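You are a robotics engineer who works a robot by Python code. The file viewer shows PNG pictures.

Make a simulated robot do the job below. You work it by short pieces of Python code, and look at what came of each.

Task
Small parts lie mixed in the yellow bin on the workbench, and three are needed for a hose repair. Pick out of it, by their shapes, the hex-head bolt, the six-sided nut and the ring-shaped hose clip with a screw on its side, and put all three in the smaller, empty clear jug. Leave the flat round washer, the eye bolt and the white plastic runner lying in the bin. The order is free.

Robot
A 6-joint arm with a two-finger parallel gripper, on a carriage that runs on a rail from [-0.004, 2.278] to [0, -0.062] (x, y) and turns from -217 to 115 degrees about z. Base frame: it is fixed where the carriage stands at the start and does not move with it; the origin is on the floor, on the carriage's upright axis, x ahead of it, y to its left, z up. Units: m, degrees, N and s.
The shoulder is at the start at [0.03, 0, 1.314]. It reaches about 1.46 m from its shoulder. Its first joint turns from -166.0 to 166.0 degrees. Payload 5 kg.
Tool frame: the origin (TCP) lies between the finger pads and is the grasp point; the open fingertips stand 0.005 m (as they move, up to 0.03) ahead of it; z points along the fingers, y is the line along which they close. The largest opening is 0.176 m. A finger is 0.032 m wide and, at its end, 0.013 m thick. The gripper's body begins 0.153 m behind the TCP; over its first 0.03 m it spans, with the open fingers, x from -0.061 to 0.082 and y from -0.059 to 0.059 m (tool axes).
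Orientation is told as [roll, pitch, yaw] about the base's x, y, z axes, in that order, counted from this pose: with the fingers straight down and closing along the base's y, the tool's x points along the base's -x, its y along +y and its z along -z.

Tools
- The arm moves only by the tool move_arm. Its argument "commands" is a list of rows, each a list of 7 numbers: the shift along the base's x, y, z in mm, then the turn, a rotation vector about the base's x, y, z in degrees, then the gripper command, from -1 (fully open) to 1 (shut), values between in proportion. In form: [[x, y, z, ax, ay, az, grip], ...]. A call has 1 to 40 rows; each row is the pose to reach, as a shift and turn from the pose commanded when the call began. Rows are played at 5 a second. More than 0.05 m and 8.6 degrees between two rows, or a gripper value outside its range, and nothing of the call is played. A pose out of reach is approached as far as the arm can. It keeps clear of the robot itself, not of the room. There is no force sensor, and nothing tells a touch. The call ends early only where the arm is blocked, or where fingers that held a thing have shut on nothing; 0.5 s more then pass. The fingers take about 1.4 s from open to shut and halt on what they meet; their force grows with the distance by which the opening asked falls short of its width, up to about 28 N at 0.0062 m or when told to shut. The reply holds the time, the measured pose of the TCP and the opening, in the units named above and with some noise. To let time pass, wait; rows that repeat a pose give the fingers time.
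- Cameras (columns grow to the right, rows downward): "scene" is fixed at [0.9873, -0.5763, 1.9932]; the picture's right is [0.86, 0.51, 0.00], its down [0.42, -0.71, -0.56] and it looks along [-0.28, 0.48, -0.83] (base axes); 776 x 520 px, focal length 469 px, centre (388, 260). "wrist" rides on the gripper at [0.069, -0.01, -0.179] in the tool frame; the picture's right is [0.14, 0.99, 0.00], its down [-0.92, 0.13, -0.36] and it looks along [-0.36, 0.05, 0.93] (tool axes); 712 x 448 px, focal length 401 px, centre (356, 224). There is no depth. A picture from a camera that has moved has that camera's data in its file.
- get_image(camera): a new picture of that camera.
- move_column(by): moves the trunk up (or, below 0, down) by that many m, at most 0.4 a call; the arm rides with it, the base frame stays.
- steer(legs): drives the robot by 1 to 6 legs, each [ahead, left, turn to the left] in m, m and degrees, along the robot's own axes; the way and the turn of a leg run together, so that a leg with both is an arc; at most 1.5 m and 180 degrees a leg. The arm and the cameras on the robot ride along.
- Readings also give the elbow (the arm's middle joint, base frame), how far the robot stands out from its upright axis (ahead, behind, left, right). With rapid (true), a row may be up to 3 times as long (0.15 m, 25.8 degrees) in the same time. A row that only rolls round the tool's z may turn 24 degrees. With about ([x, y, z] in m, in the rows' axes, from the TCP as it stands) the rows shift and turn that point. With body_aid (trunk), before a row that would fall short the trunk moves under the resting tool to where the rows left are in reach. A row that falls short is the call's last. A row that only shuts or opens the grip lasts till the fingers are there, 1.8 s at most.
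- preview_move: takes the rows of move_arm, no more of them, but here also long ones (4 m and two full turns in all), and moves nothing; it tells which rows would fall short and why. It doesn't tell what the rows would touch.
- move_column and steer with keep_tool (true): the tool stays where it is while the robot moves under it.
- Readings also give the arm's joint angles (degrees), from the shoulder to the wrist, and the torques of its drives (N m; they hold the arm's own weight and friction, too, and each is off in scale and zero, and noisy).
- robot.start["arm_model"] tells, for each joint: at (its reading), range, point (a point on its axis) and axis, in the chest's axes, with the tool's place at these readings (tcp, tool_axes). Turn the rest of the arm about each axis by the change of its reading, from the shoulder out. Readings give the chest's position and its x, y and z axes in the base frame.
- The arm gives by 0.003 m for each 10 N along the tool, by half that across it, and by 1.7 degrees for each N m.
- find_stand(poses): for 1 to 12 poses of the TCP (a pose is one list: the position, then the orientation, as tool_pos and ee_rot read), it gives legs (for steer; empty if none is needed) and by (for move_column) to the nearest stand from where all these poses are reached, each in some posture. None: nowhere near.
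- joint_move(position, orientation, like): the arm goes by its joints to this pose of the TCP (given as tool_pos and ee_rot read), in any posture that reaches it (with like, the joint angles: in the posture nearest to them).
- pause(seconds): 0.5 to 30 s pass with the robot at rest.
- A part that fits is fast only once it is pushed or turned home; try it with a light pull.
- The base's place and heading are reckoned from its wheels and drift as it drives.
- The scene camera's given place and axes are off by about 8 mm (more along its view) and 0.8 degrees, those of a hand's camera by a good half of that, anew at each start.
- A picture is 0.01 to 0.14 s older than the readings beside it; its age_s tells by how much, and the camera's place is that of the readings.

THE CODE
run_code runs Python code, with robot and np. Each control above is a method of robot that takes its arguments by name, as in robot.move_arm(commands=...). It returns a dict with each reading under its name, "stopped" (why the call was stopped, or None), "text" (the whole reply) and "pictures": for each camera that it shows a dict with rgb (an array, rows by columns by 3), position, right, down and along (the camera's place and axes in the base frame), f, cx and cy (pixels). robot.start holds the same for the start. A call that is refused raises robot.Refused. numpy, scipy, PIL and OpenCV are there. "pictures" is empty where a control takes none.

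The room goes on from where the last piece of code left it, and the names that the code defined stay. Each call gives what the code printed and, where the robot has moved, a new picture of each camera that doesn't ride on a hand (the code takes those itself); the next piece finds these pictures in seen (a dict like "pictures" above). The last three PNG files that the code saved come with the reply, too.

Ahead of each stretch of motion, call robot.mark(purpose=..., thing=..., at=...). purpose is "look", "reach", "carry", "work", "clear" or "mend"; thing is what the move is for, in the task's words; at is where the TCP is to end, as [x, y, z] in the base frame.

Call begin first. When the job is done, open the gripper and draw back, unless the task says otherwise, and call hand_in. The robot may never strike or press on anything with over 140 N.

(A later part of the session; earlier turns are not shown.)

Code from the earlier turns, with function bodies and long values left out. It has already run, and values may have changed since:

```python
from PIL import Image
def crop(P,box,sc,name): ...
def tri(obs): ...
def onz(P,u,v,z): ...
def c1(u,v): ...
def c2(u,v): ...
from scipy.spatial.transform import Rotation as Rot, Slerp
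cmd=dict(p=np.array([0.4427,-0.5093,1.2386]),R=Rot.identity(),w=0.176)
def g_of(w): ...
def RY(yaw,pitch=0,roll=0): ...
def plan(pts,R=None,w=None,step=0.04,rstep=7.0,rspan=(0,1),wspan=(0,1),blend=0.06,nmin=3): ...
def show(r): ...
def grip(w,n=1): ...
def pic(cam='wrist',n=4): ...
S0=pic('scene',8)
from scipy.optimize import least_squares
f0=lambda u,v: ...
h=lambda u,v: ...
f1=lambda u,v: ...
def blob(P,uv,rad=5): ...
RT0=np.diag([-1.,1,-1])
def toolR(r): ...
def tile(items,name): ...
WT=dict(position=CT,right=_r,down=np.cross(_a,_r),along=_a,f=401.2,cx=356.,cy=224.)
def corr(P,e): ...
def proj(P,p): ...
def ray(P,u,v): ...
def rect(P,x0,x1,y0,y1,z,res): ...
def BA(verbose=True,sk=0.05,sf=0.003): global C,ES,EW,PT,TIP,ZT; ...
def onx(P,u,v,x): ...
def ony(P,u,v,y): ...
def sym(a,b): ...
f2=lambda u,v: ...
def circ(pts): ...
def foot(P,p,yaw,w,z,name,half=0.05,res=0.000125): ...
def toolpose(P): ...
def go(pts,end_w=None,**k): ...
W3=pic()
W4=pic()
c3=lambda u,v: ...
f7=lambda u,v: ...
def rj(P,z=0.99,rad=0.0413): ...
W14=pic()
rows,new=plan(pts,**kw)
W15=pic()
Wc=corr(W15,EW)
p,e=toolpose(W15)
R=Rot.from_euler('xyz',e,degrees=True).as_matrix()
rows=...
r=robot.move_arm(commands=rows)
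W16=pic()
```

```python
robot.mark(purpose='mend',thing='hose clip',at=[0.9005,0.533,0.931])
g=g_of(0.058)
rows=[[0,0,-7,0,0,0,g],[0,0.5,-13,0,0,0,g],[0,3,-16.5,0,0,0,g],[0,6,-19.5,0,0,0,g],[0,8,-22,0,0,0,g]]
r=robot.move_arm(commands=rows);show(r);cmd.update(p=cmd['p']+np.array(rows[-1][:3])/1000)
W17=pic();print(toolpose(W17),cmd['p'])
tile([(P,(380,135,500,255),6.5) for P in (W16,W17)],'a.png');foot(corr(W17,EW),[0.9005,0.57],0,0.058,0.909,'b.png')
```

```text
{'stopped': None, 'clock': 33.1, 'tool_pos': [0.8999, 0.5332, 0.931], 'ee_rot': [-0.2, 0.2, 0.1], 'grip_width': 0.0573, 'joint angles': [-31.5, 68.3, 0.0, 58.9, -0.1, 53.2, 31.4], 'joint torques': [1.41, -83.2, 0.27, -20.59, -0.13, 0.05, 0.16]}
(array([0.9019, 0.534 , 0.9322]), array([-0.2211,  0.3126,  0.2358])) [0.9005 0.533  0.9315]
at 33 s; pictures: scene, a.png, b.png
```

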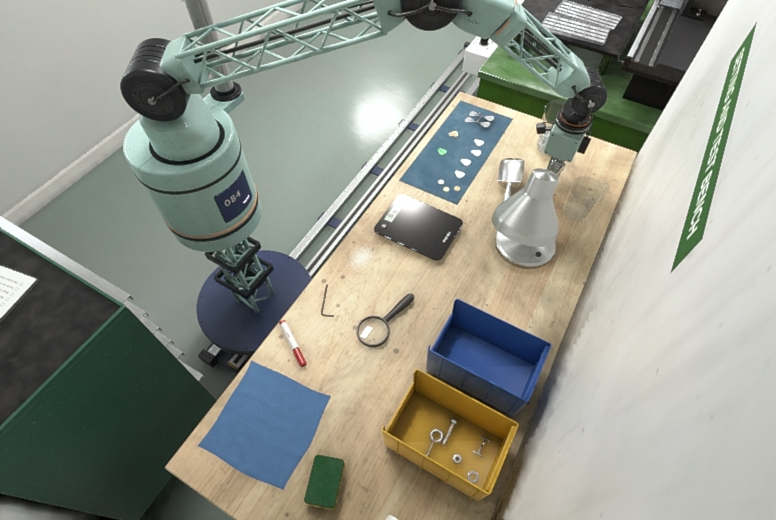

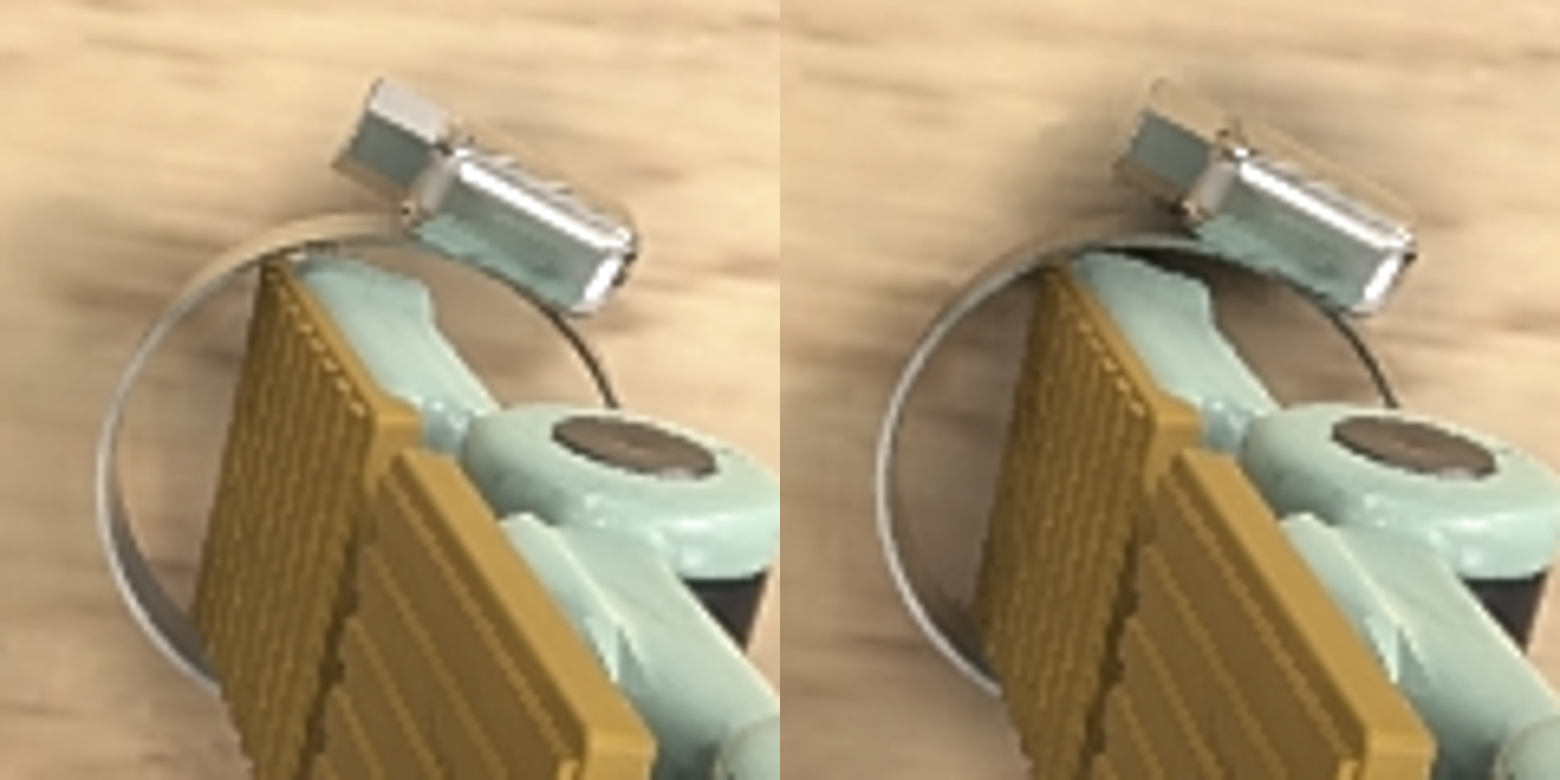

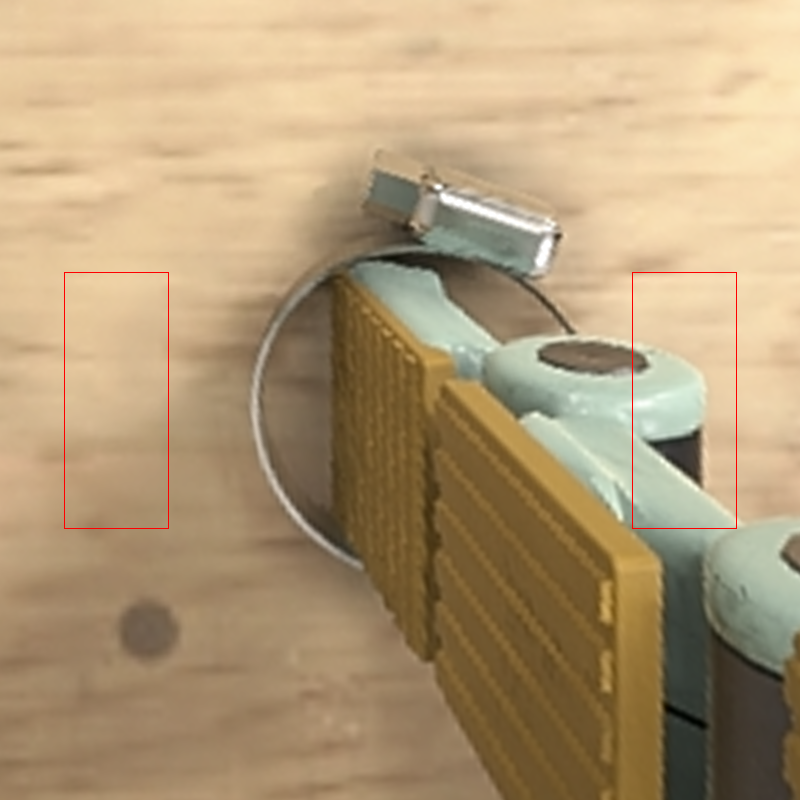

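```python
T=corr(WT,EW)
def ringfit(pts,rad=0.021,a0=0):
    def res(x):
        R=Rot.from_euler('xy',x[3:5],degrees=True).as_matrix();n=R[:,2];o=[]
        for uv in pts:
            c,d=ray(T,*uv);p=c+d*((x[:3]-c)@n)/(d@n);o.append((np.linalg.norm(p-x[:3])-rad)/0.0001)
        return np.r_[o,x[4]/3,x[0]/0.0007]
    s=least_squares(res,[0,np.mean([onz(T,*p,.022)[1] for p in pts])+.005,.022,a0,0],x_scale=[.001,.001,.001,2,2]);return s.x,np.sqrt(np.diag(np.linalg.inv(s.jac.T@s.jac))),(s.fun**2).sum()
p11=[(330+u/9,130+v/9) for u,v in [(412,918),(350,850),(308,760),(297,660),(318,570),(375,475),(450,405),(540,358),(620,338),(690,333),(925,435),(970,505),(993,570)]]
p15=[(340+u/9,130+v/9) for u,v in [(340,958),(270,900),(215,810),(187,700),(196,595),(232,512),(310,408),(420,348),(520,338),(590,343),(830,468),(870,520),(890,560)]]
p16=[(380+u/6.5,135+v/6.5) for u,v in [(215,688),(160,638),(118,565),(104,480),(122,395),(170,325),(230,274),(300,246),(370,240),(565,325),(595,365),(610,402)]]
for n,p in (('W11 w=.0199',p11),('W15 w=.0235',p15),('W16 w=.0573',p16)):
    for a0 in (-15,15): print(n,*ringfit(p,a0=a0))
crop(W16,(385,140,490,250),10,'a.png')
```

```text
W11 w=.0199 [-0.001   0.0219  0.0266  4.5495  3.758 ] [0.0002 0.0001 0.0004 0.9867 0.7472] 7.644480209060834
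W11 w=.0199 [-0.001   0.0219  0.0266  4.5495  3.758 ] [0.0002 0.0001 0.0004 0.9867 0.7472] 7.644480209058091
W15 w=.0235 [  0.0002   0.0198   0.0178 -14.459    2.0386] [0.0003 0.0002 0.0013 1.2758 0.8301] 36.32053811212307
W15 w=.0235 [  0.0002   0.0198   0.0178 -14.459    2.0386] [0.0003 0.0002 0.0013 1.2758 0.8301] 36.32053811206457
W16 w=.0573 [ -0.0013   0.0397   0.0249 -11.8372  -1.6573] [0.0002 0.0002 0.0009 1.9547 0.9077] 10.64658859585656
W16 w=.0573 [ -0.0013   0.0397   0.0249 -11.837   -1.6574] [0.0002 0.0002 0.0009 1.9547 0.9077] 10.646588595454078
at 33 s; pictures: a.png
```

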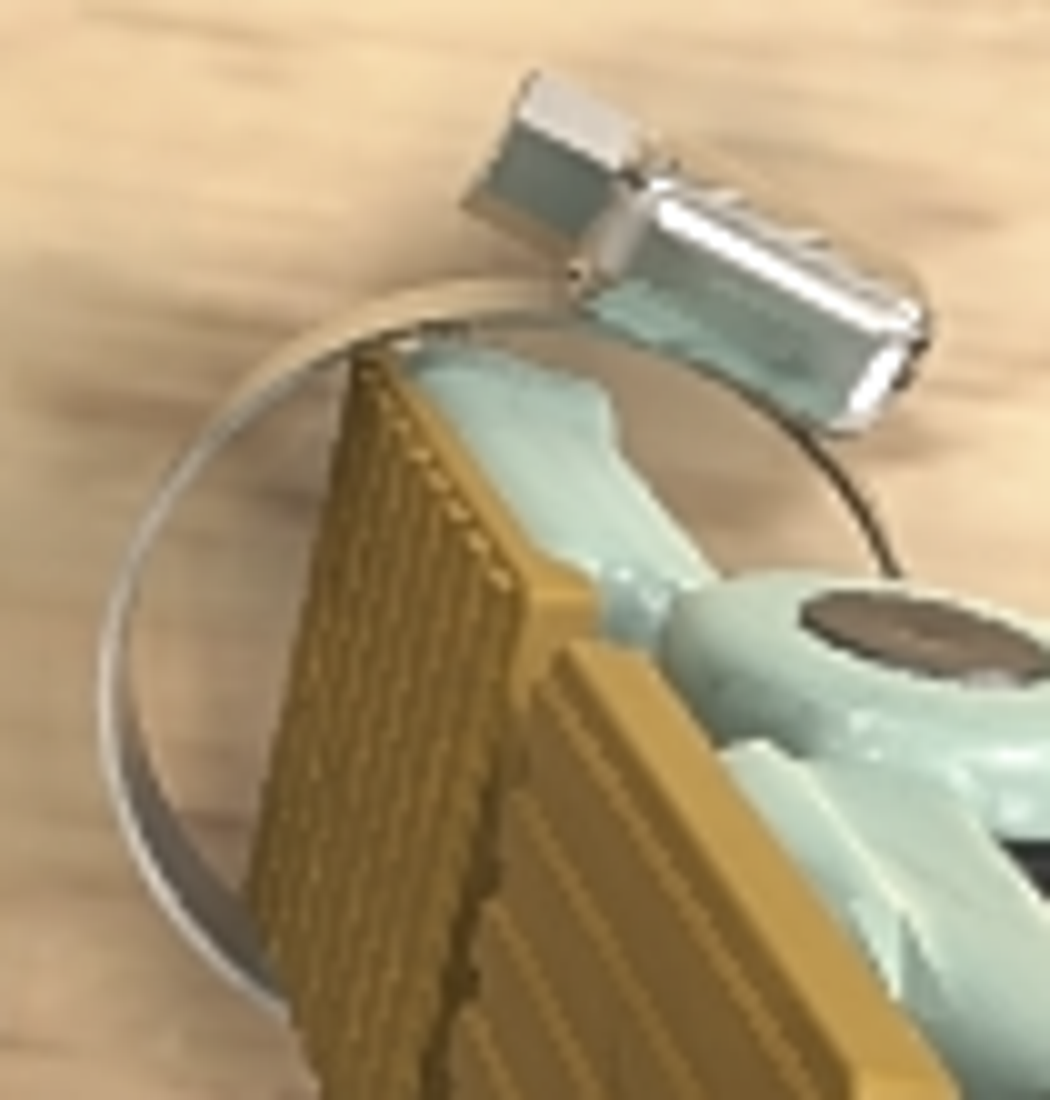

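```python
Image.fromarray(np.vstack([rect(P,0.825,0.865,-0.375,-0.205,0.965,0.00015) for P in (C['S0'],C['W0'],C['W1'],C['W2'],corr(W3,EW),corr(W4,EW))])).save('a.png')
crop(W3,(150,0,620,200),3,'b.png')
```

```text
at 33 s; pictures: a.png, b.png
```

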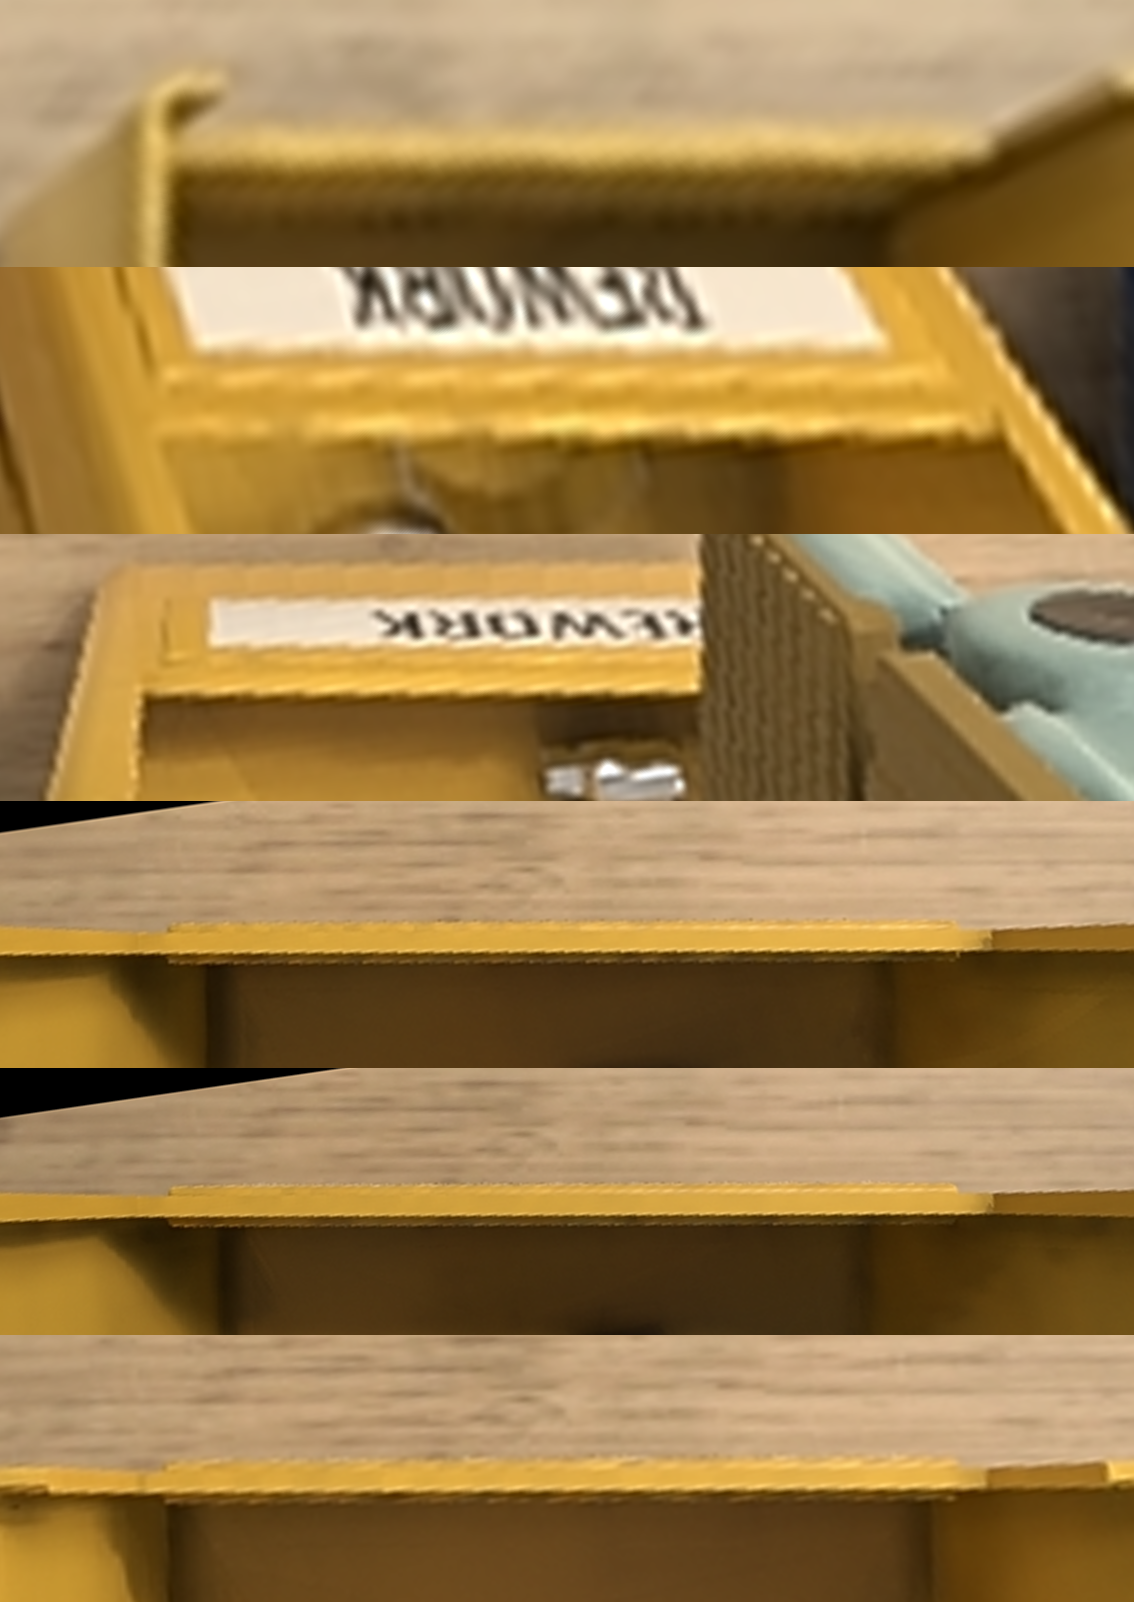

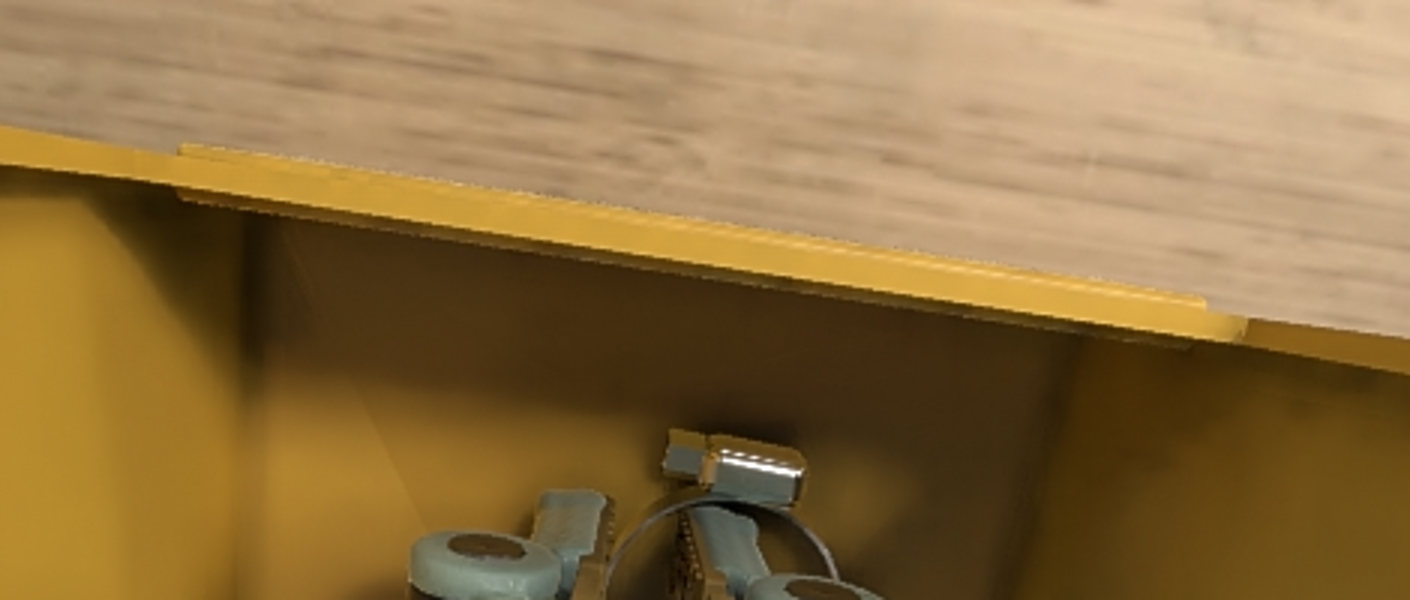

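```python
robot.mark(purpose='mend',thing='hose clip',at=[0.846,-0.288,0.99])
r=go([[0.893,0.53,1.02],[0.74,0.38,1.08],[0.74,-0.03,1.10],[0.846,-0.288,1.10],[0.846,-0.288,1.014]],R=RY(90),w=0.015,rspan=(0.2,0.85),wspan=(0.1,0.6),step=0.047,blend=0.12)
W18=pic();print(toolpose(W18),cmd['p'])
crop(W18,(0,0,712,448),2,'a.png');foot(corr(W18,EW),[0.846,-0.288],90,0.015,0.968,'b.png')
```

```text
{'stopped': None, 'clock': 38.4, 'tool_pos': [0.8469, -0.2884, 1.0134], 'ee_rot': [0.1, -0.2, 89.9], 'grip_width': 0.0164, 'joint angles': [19.5, 51.3, 0.0, 89.8, 0.3, 39.0, -109.6], 'joint torques': [2.87, -71.09, -0.08, -19.53, 0.29, 0.17, 0.01]}
(array([ 0.845 , -0.2887,  1.0148]), array([ 0.1069, -0.149 , 89.9595])) [ 0.846 -0.288  1.014]
at 38 s; pictures: scene, a.png, b.png
```

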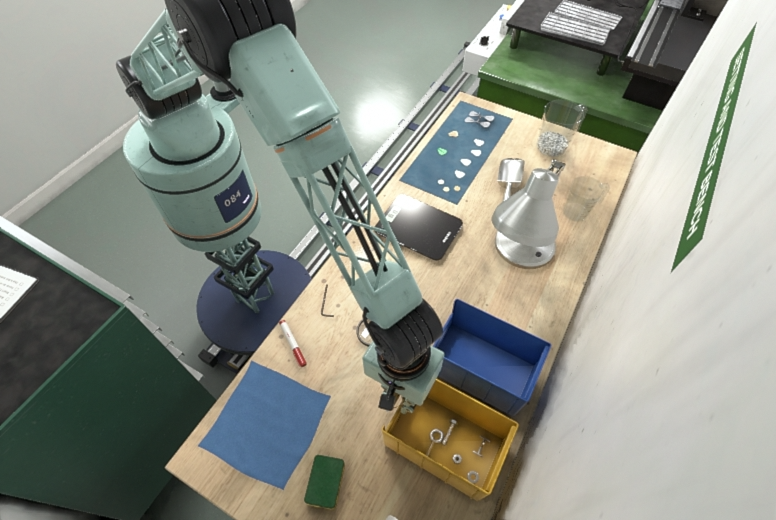

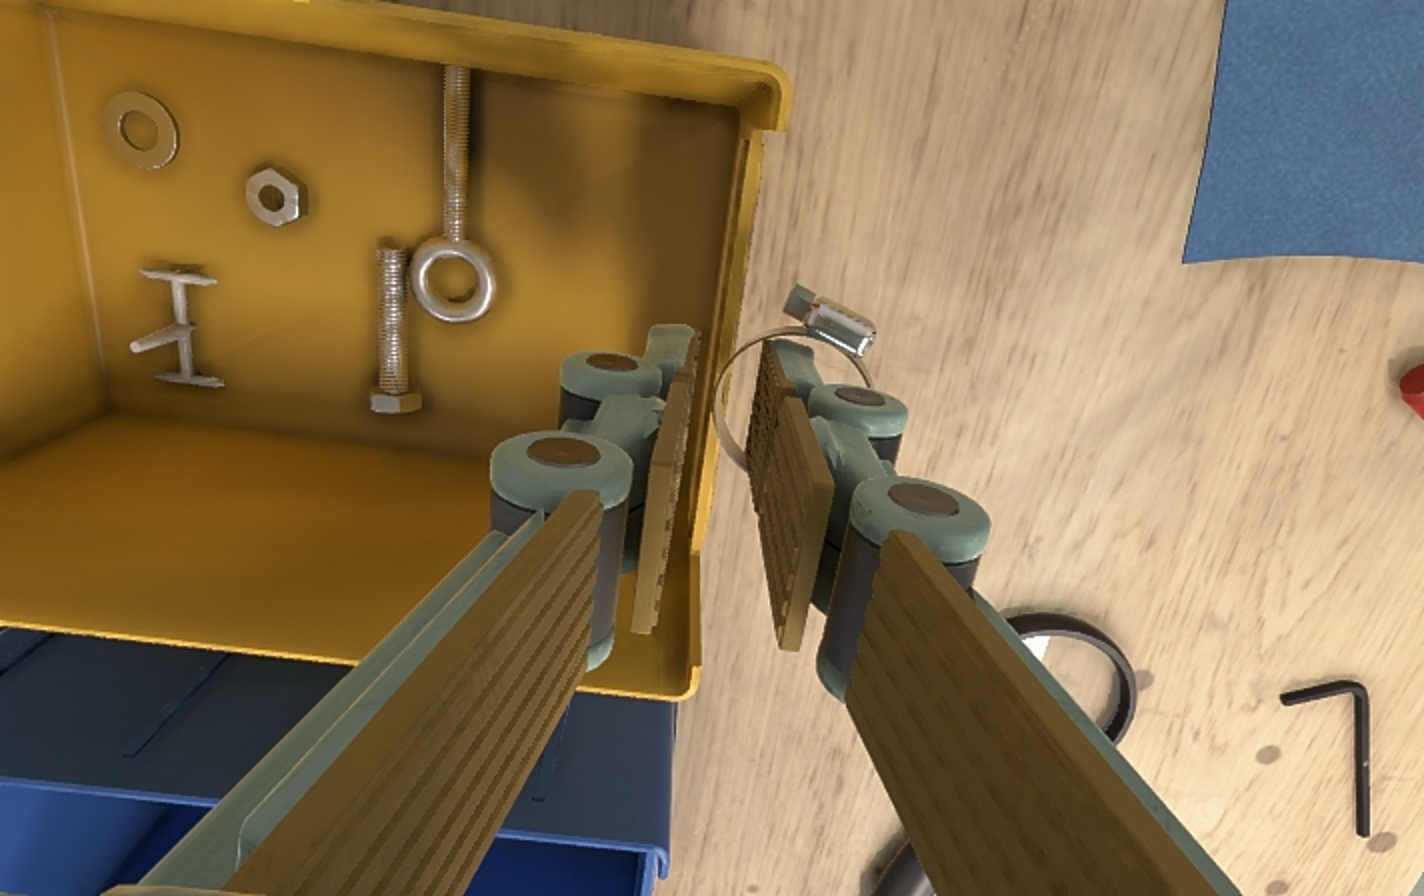

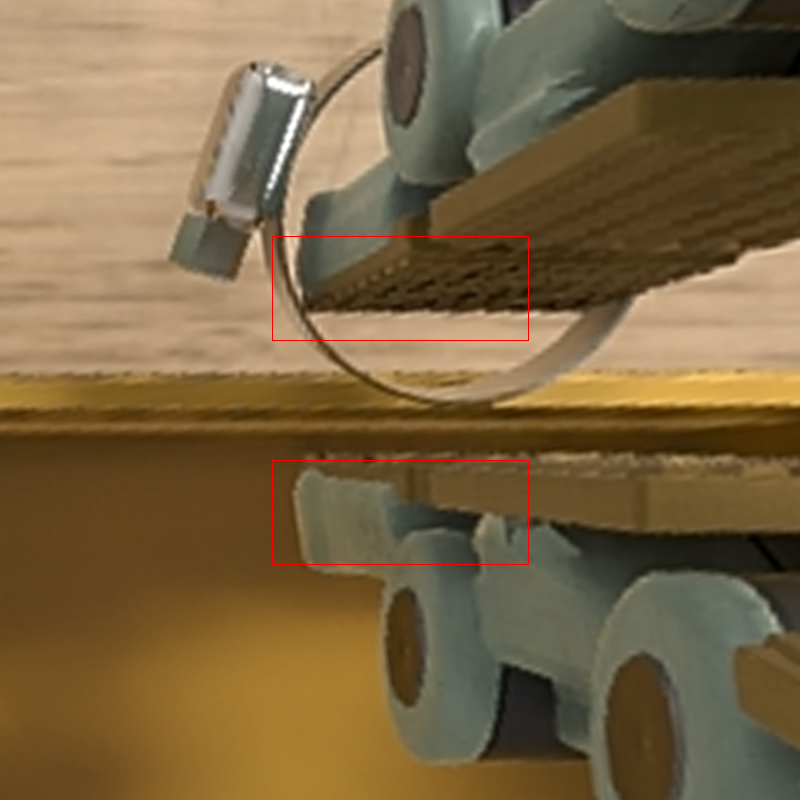

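```python
robot.mark(purpose='mend',thing='hose clip',at=[0.8465,-0.288,0.990])
g=g_of(0.015)
rows=[[0.5,0,-6,0,0,0,g],[0.5,0,-11,0,0,0,g],[0.5,0,-15,0,0,0,g],[0.5,0,-18,0,0,0,g],[0.5,0,-21,0,0,0,g],[0.5,0,-24,0,0,0,g]]
r=robot.move_arm(commands=rows);show(r);cmd.update(p=cmd['p']+np.array(rows[-1][:3])/1000)
W19=pic();print(toolpose(W19),cmd['p'])
tile([(P,(310,120,470,280),5) for P in (W18,W19)],'a.png')
```

```text
{'stopped': None, 'clock': 40.0, 'tool_pos': [0.8466, -0.288, 0.9917], 'ee_rot': [-0.1, -0.1, 89.9], 'grip_width': 0.0168, 'joint angles': [19.5, 52.7, 0.0, 89.9, 0.2, 37.4, -109.5], 'joint torques': [1.49, -63.99, 0.3, -17.11, 0.21, -0.52, -0.06]}
(array([ 0.8465, -0.2873,  0.9936]), array([-0.1326, -0.1145, 89.924 ])) [ 0.8465 -0.288   0.99  ]
at 40 s; pictures: scene, a.png
```

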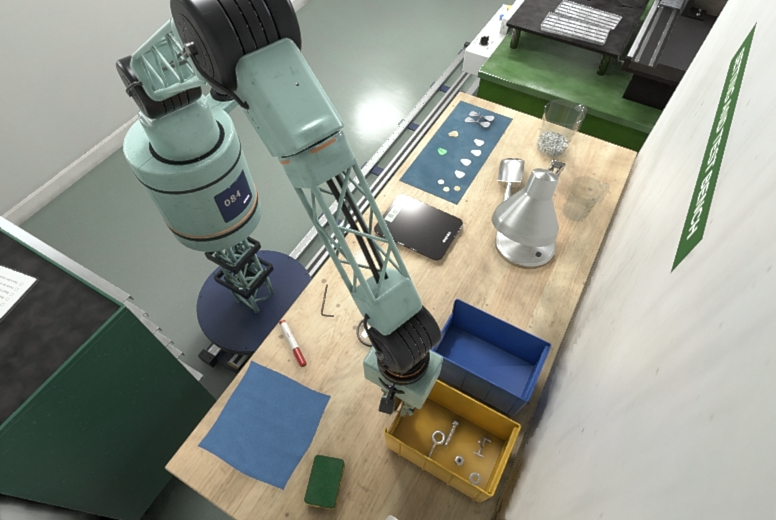

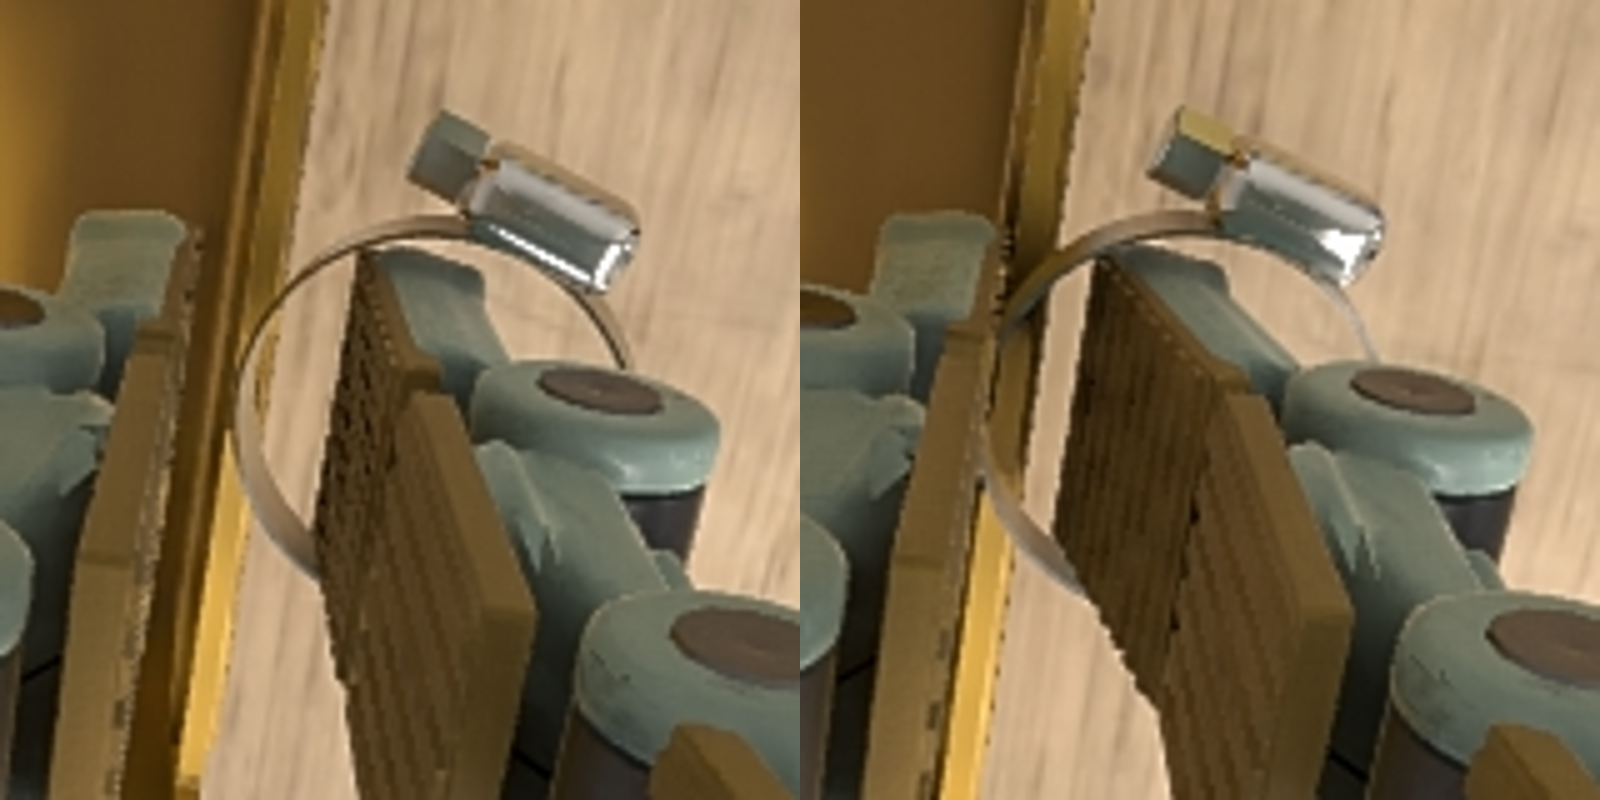

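```python
Rl=Rot.from_euler('x',-65,degrees=True)*RY(90)
zt_=Rl.as_matrix()@RT0@[0,0,1]
cands=[Rot.from_rotvec(zt_*np.radians(a))*Rl for a in(15,-15)]
Rl=min(cands,key=lambda R:(R.as_matrix()@RT0@[0,1,0])[2]);M=Rl.as_matrix()@RT0;print(M,Rl.as_euler('xyz',degrees=True))
w=0.03
ang=np.radians(np.arange(0,360,5));Rr=Rot.from_euler('x',-11,degrees=True).as_matrix()
ringp=np.array([[0,w/2+0.011,0.0205]+Rr@[.0213*np.cos(a),.0213*np.sin(a),z] for a in ang for z in(0,.009)])
fing=np.array([[sx*.016,sy*y,z] for sx in(-1,1) for sy in(-1,1) for y,z in((w/2,.0305),(w/2+.013,.0305),(w/2+.029,-.01),(w/2+.026,-.002))])
body=np.array([[x,y,z] for x,yy,z in((-.061,.025,-.153),(-.08,.025,-.19),(-.035,.059,-.153)) for y in(-yy,yy)])
for n,P in(('ring',ringp),('finger',fing),('body',body)):
    Q=P@M.T;i=Q[:,2].argmin();print(n,P[i],Q[i])
zend=0.8985-(fing@M.T)[:,2].min();print(zend,'wrist',np.array([0.765,-0.28,zend])-0.333*M[:,2])
rows,new=plan([[0.8465,-0.288,1.04],[0.765,-0.28,1.04],[0.765,-0.28,zend+0.011]],R=Rl,w=w,rspan=(0.3,0.85),wspan=(0.15,0.5),step=0.03,rstep=8.3,blend=0.03)
for dz in (0.008,0.0055,0.0035,0.0015,0): rows.append([*map(float,(np.array([0.765,-0.28,zend+dz])-cmd['p'])*1000)]+rows[-1][3:])
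new['p']=np.array([0.765,-0.28,zend]);print(len(rows),robot.preview_move(commands=rows)['text'])
for q in rows:
    Mq=(Rot.from_rotvec(q[3:6],degrees=True)*cmd['R']).as_matrix()@RT0;p=cmd['p']+np.array(q[:3])/1000;print(p,round((np.vstack([ringp,fing])@Mq.T)[:,2].min()+p[2],4),round(np.linalg.norm(q[3:6])))
```

```text
[[-0.2588 -0.9659  0.    ]
 [-0.4082  0.1094 -0.9063]
 [ 0.8754 -0.2346 -0.4226]] [-29.032   61.0954  57.6244]
ring [-0.021   0.0313  0.0286] [-0.0249 -0.014  -0.0378]
finger [-0.016   0.028   0.0305] [-0.0229 -0.018  -0.0335]
body [-0.08   0.025 -0.19 ] [-0.0034  0.2076  0.0044]
0.9319646266004153 wrist [0.765  0.0218 1.0727]
23 every row is in reach
[ 0.8465 -0.288   0.9927] 0.9593 0
[ 0.8465 -0.288   1.001 ] 0.9676 0
[ 0.8465 -0.288   1.0147] 0.9813 0
[ 0.8436 -0.2877  1.028 ] 0.9946 0
[ 0.8337 -0.2867  1.037 ] 1.0036 0
[ 0.8204 -0.2854  1.0399] 1.0064 2
[ 0.8067 -0.2841  1.04  ] 1.0054 10
[ 0.793  -0.2827  1.0399] 1.0036 18
[ 0.7797 -0.2814  1.0373] 0.9994 26
[ 0.7694 -0.2804  1.0286] 0.9896 34
[ 0.7653 -0.28    1.0156] 0.976 42
[ 0.765  -0.28    1.0019] 0.9623 50
[ 0.765  -0.28    0.9881] 0.9491 58
[ 0.765  -0.28    0.9744] 0.9365 66
[ 0.765  -0.28    0.9606] 0.9228 67
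[ 0.765  -0.28    0.9508] 0.913 67
[ 0.765  -0.28    0.9449] 0.9071 67
[ 0.765 -0.28   0.943] 0.9051 67
[ 0.765 -0.28   0.94 ] 0.9021 67
[ 0.765  -0.28    0.9375] 0.8996 67
[ 0.765  -0.28    0.9355] 0.8976 67
[ 0.765  -0.28    0.9335] 0.8956 67
[ 0.765 -0.28   0.932] 0.8941 67
at 40 s; pictures: scene
```

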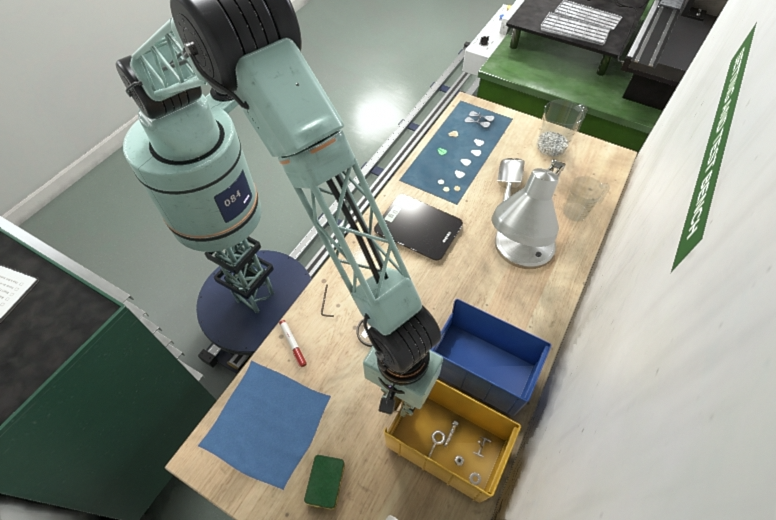

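```python
X=0.755
rows,new=plan([[0.8465,-0.288,1.04],[X,-0.275,1.04],[X,-0.275,zend+0.011]],R=Rl,w=w,rspan=(0.3,0.85),wspan=(0.15,0.5),step=0.03,rstep=8.3,blend=0.03)
for dz in (0.008,0.0055,0.0035,0.0015,0): rows.append([*map(float,(np.array([X,-0.275,zend+dz])-cmd['p'])*1000)]+rows[-1][3:])
new['p']=np.array([X,-0.275,zend])
robot.mark(purpose='mend',thing='hose clip',at=[X,-0.275,float(zend)])
r=robot.move_arm(commands=rows);show(r);cmd.update(new)
if r['stopped']:print(r['text'])
W20=pic();S20=pic('scene',6);print(toolpose(W20),cmd['p'])
tile([(P,(310,120,470,280),5) for P in (W18,W20)],'a.png');crop(S20,(290,300,530,510),4.5,'b.png')
```

```text
{'stopped': 'stopped in row 3: the held thing left the tool; the commanded pose is now the measured one', 'clock': 40.9, 'tool_pos': [0.8475, -0.2879, 1.0107], 'ee_rot': [-0.1, -0.1, 89.9], 'grip_width': 0.0137, 'joint angles': [19.4, 51.5, 0.0, 89.8, 0.2, 38.6, -109.5], 'joint torques': [1.91, -69.76, 1.63, -17.76, 0.19, 0.3, -0.05]}
clock: 40.9
tool_pos: [0.8475, -0.2879, 1.0107]
ee_rot: [-0.1, -0.1, 89.9]
grip_width: 0.0137
joint angles: [19.4, 51.5, 0.0, 89.8, 0.2, 38.6, -109.5]
joint torques: [1.91, -69.76, 1.63, -17.76, 0.19, 0.3, -0.05]
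elbow: [0.535, -0.1803, 1.6829]
joints allow a turn about the tool's z of: [280.0, -60.0]
trunk travel left (down, up): [-0.281, 0.069]
robot x, y, heading: [-0.0031, -0.0012, 0.0]
stands out: [0.915, 0.247, 2.508, 0.378]
chest position: [-0.0011, -0.0009, 1.3138]
chest axes: [[1.0, 0.0, 0.0002], [0.0, 1.0, 0.0], [-0.0002, 0.0, 1.0]]
stopped in row 3: the held thing left the tool; the commanded pose is now the measured one
(array([ 0.8461, -0.2885,  1.0106]), array([ 0.0081, -0.0639, 89.9541])) [ 0.755 -0.275  0.932]
at 41 s; pictures: scene, a.png, b.png
```

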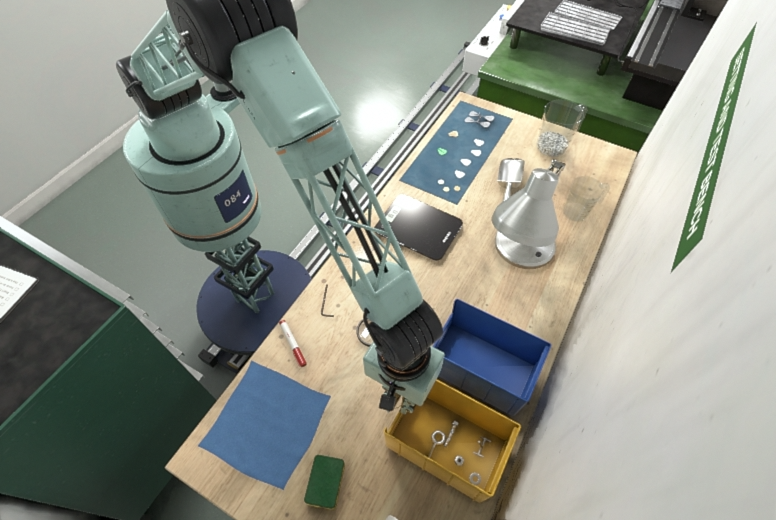

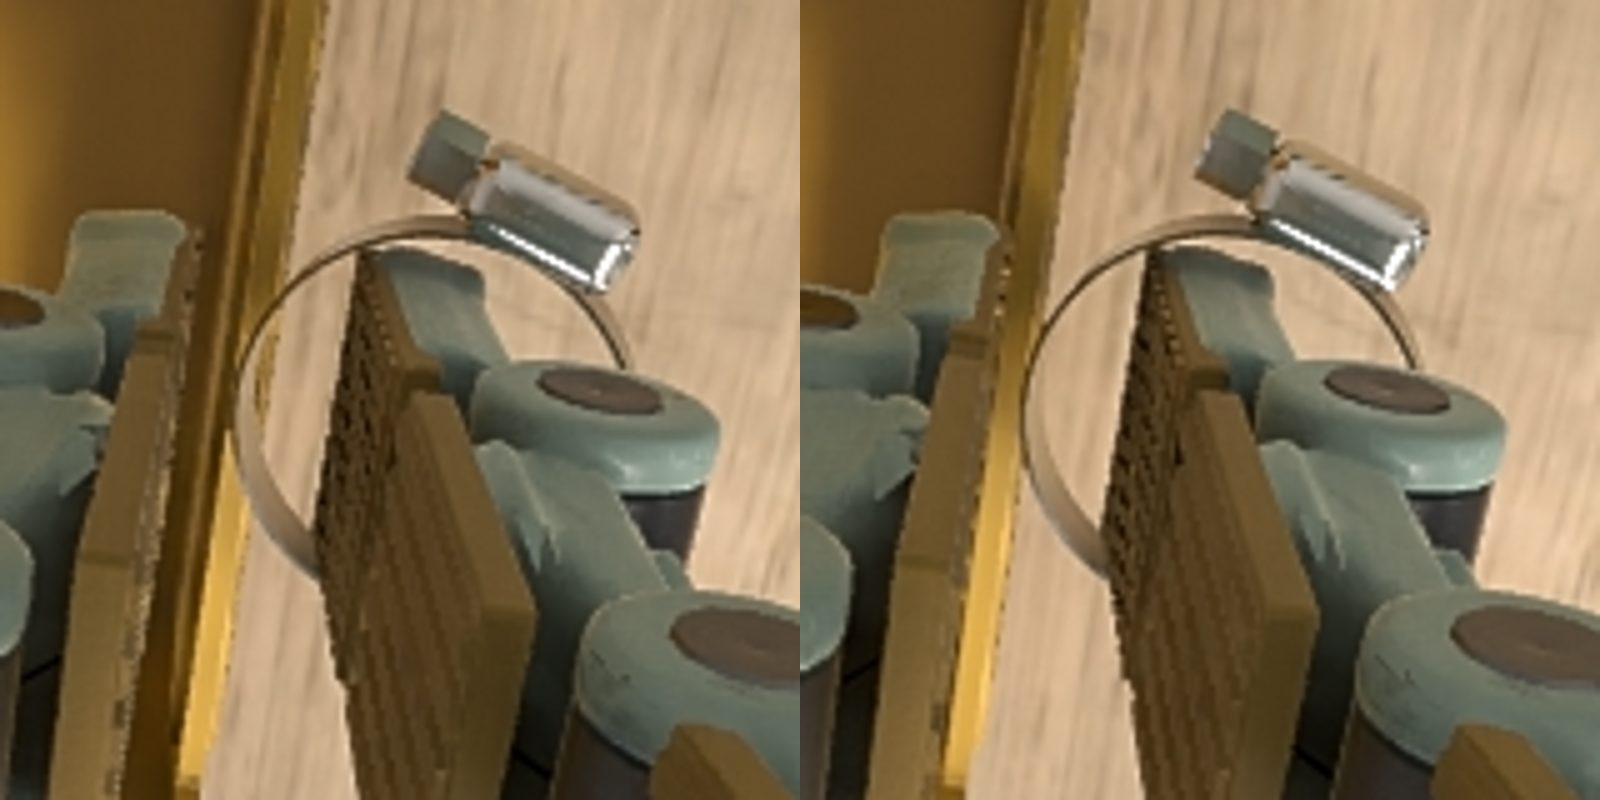

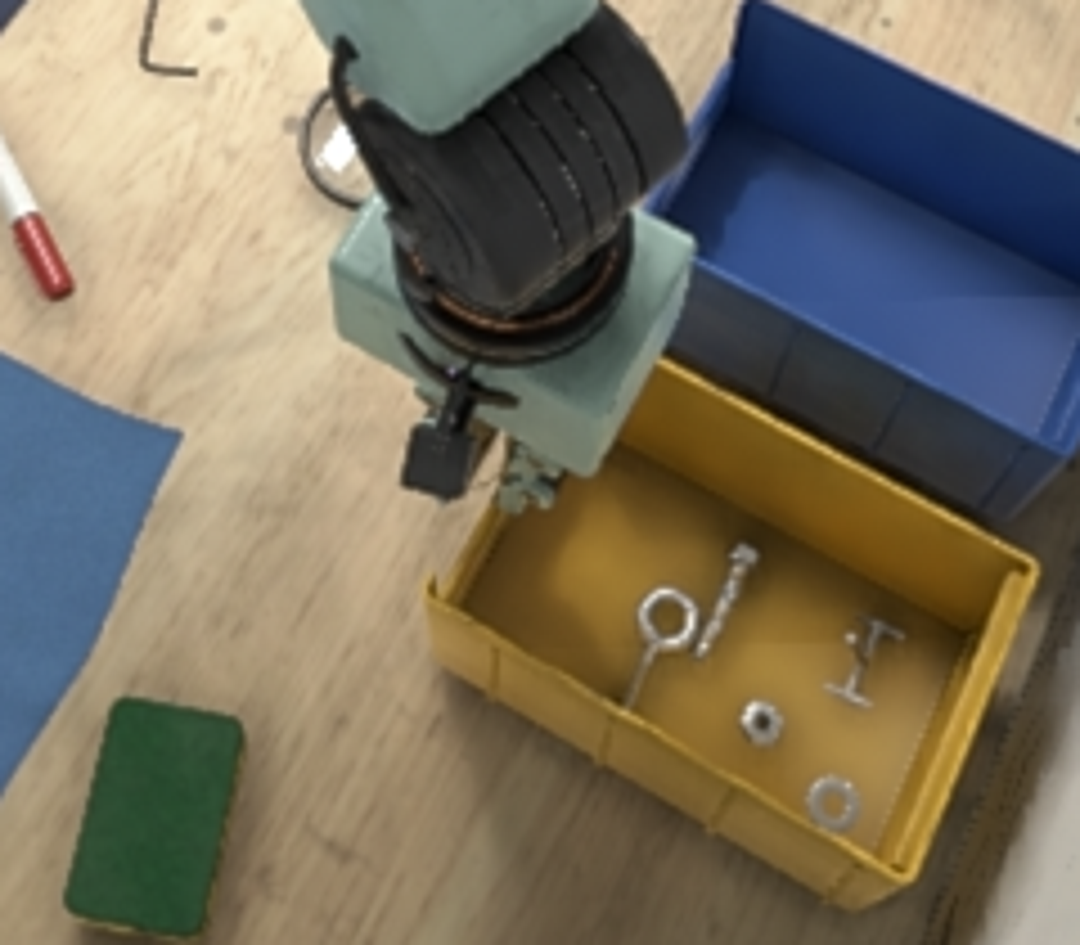

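```python
cmd.update(p=np.array([0.8468,-0.2882,1.0107]),R=RY(89.93),w=0.015)
W21=pic();S21=pic('scene',8)
Image.fromarray(np.hstack([rect(corr(P,EW),0.83,1.11,-0.38,-0.2,0.908,0.0003) for P in (W18,W19,W21)])).save('a.png')
tile([(P,(30,110,140,220),5) for P in (W18,W19,W21)],'b.png')
tile([(P,(440,420,510,490),10) for P in (S0,S21)],'c.png')
```

```text
at 41 s; pictures: a.png, b.png, c.png
```

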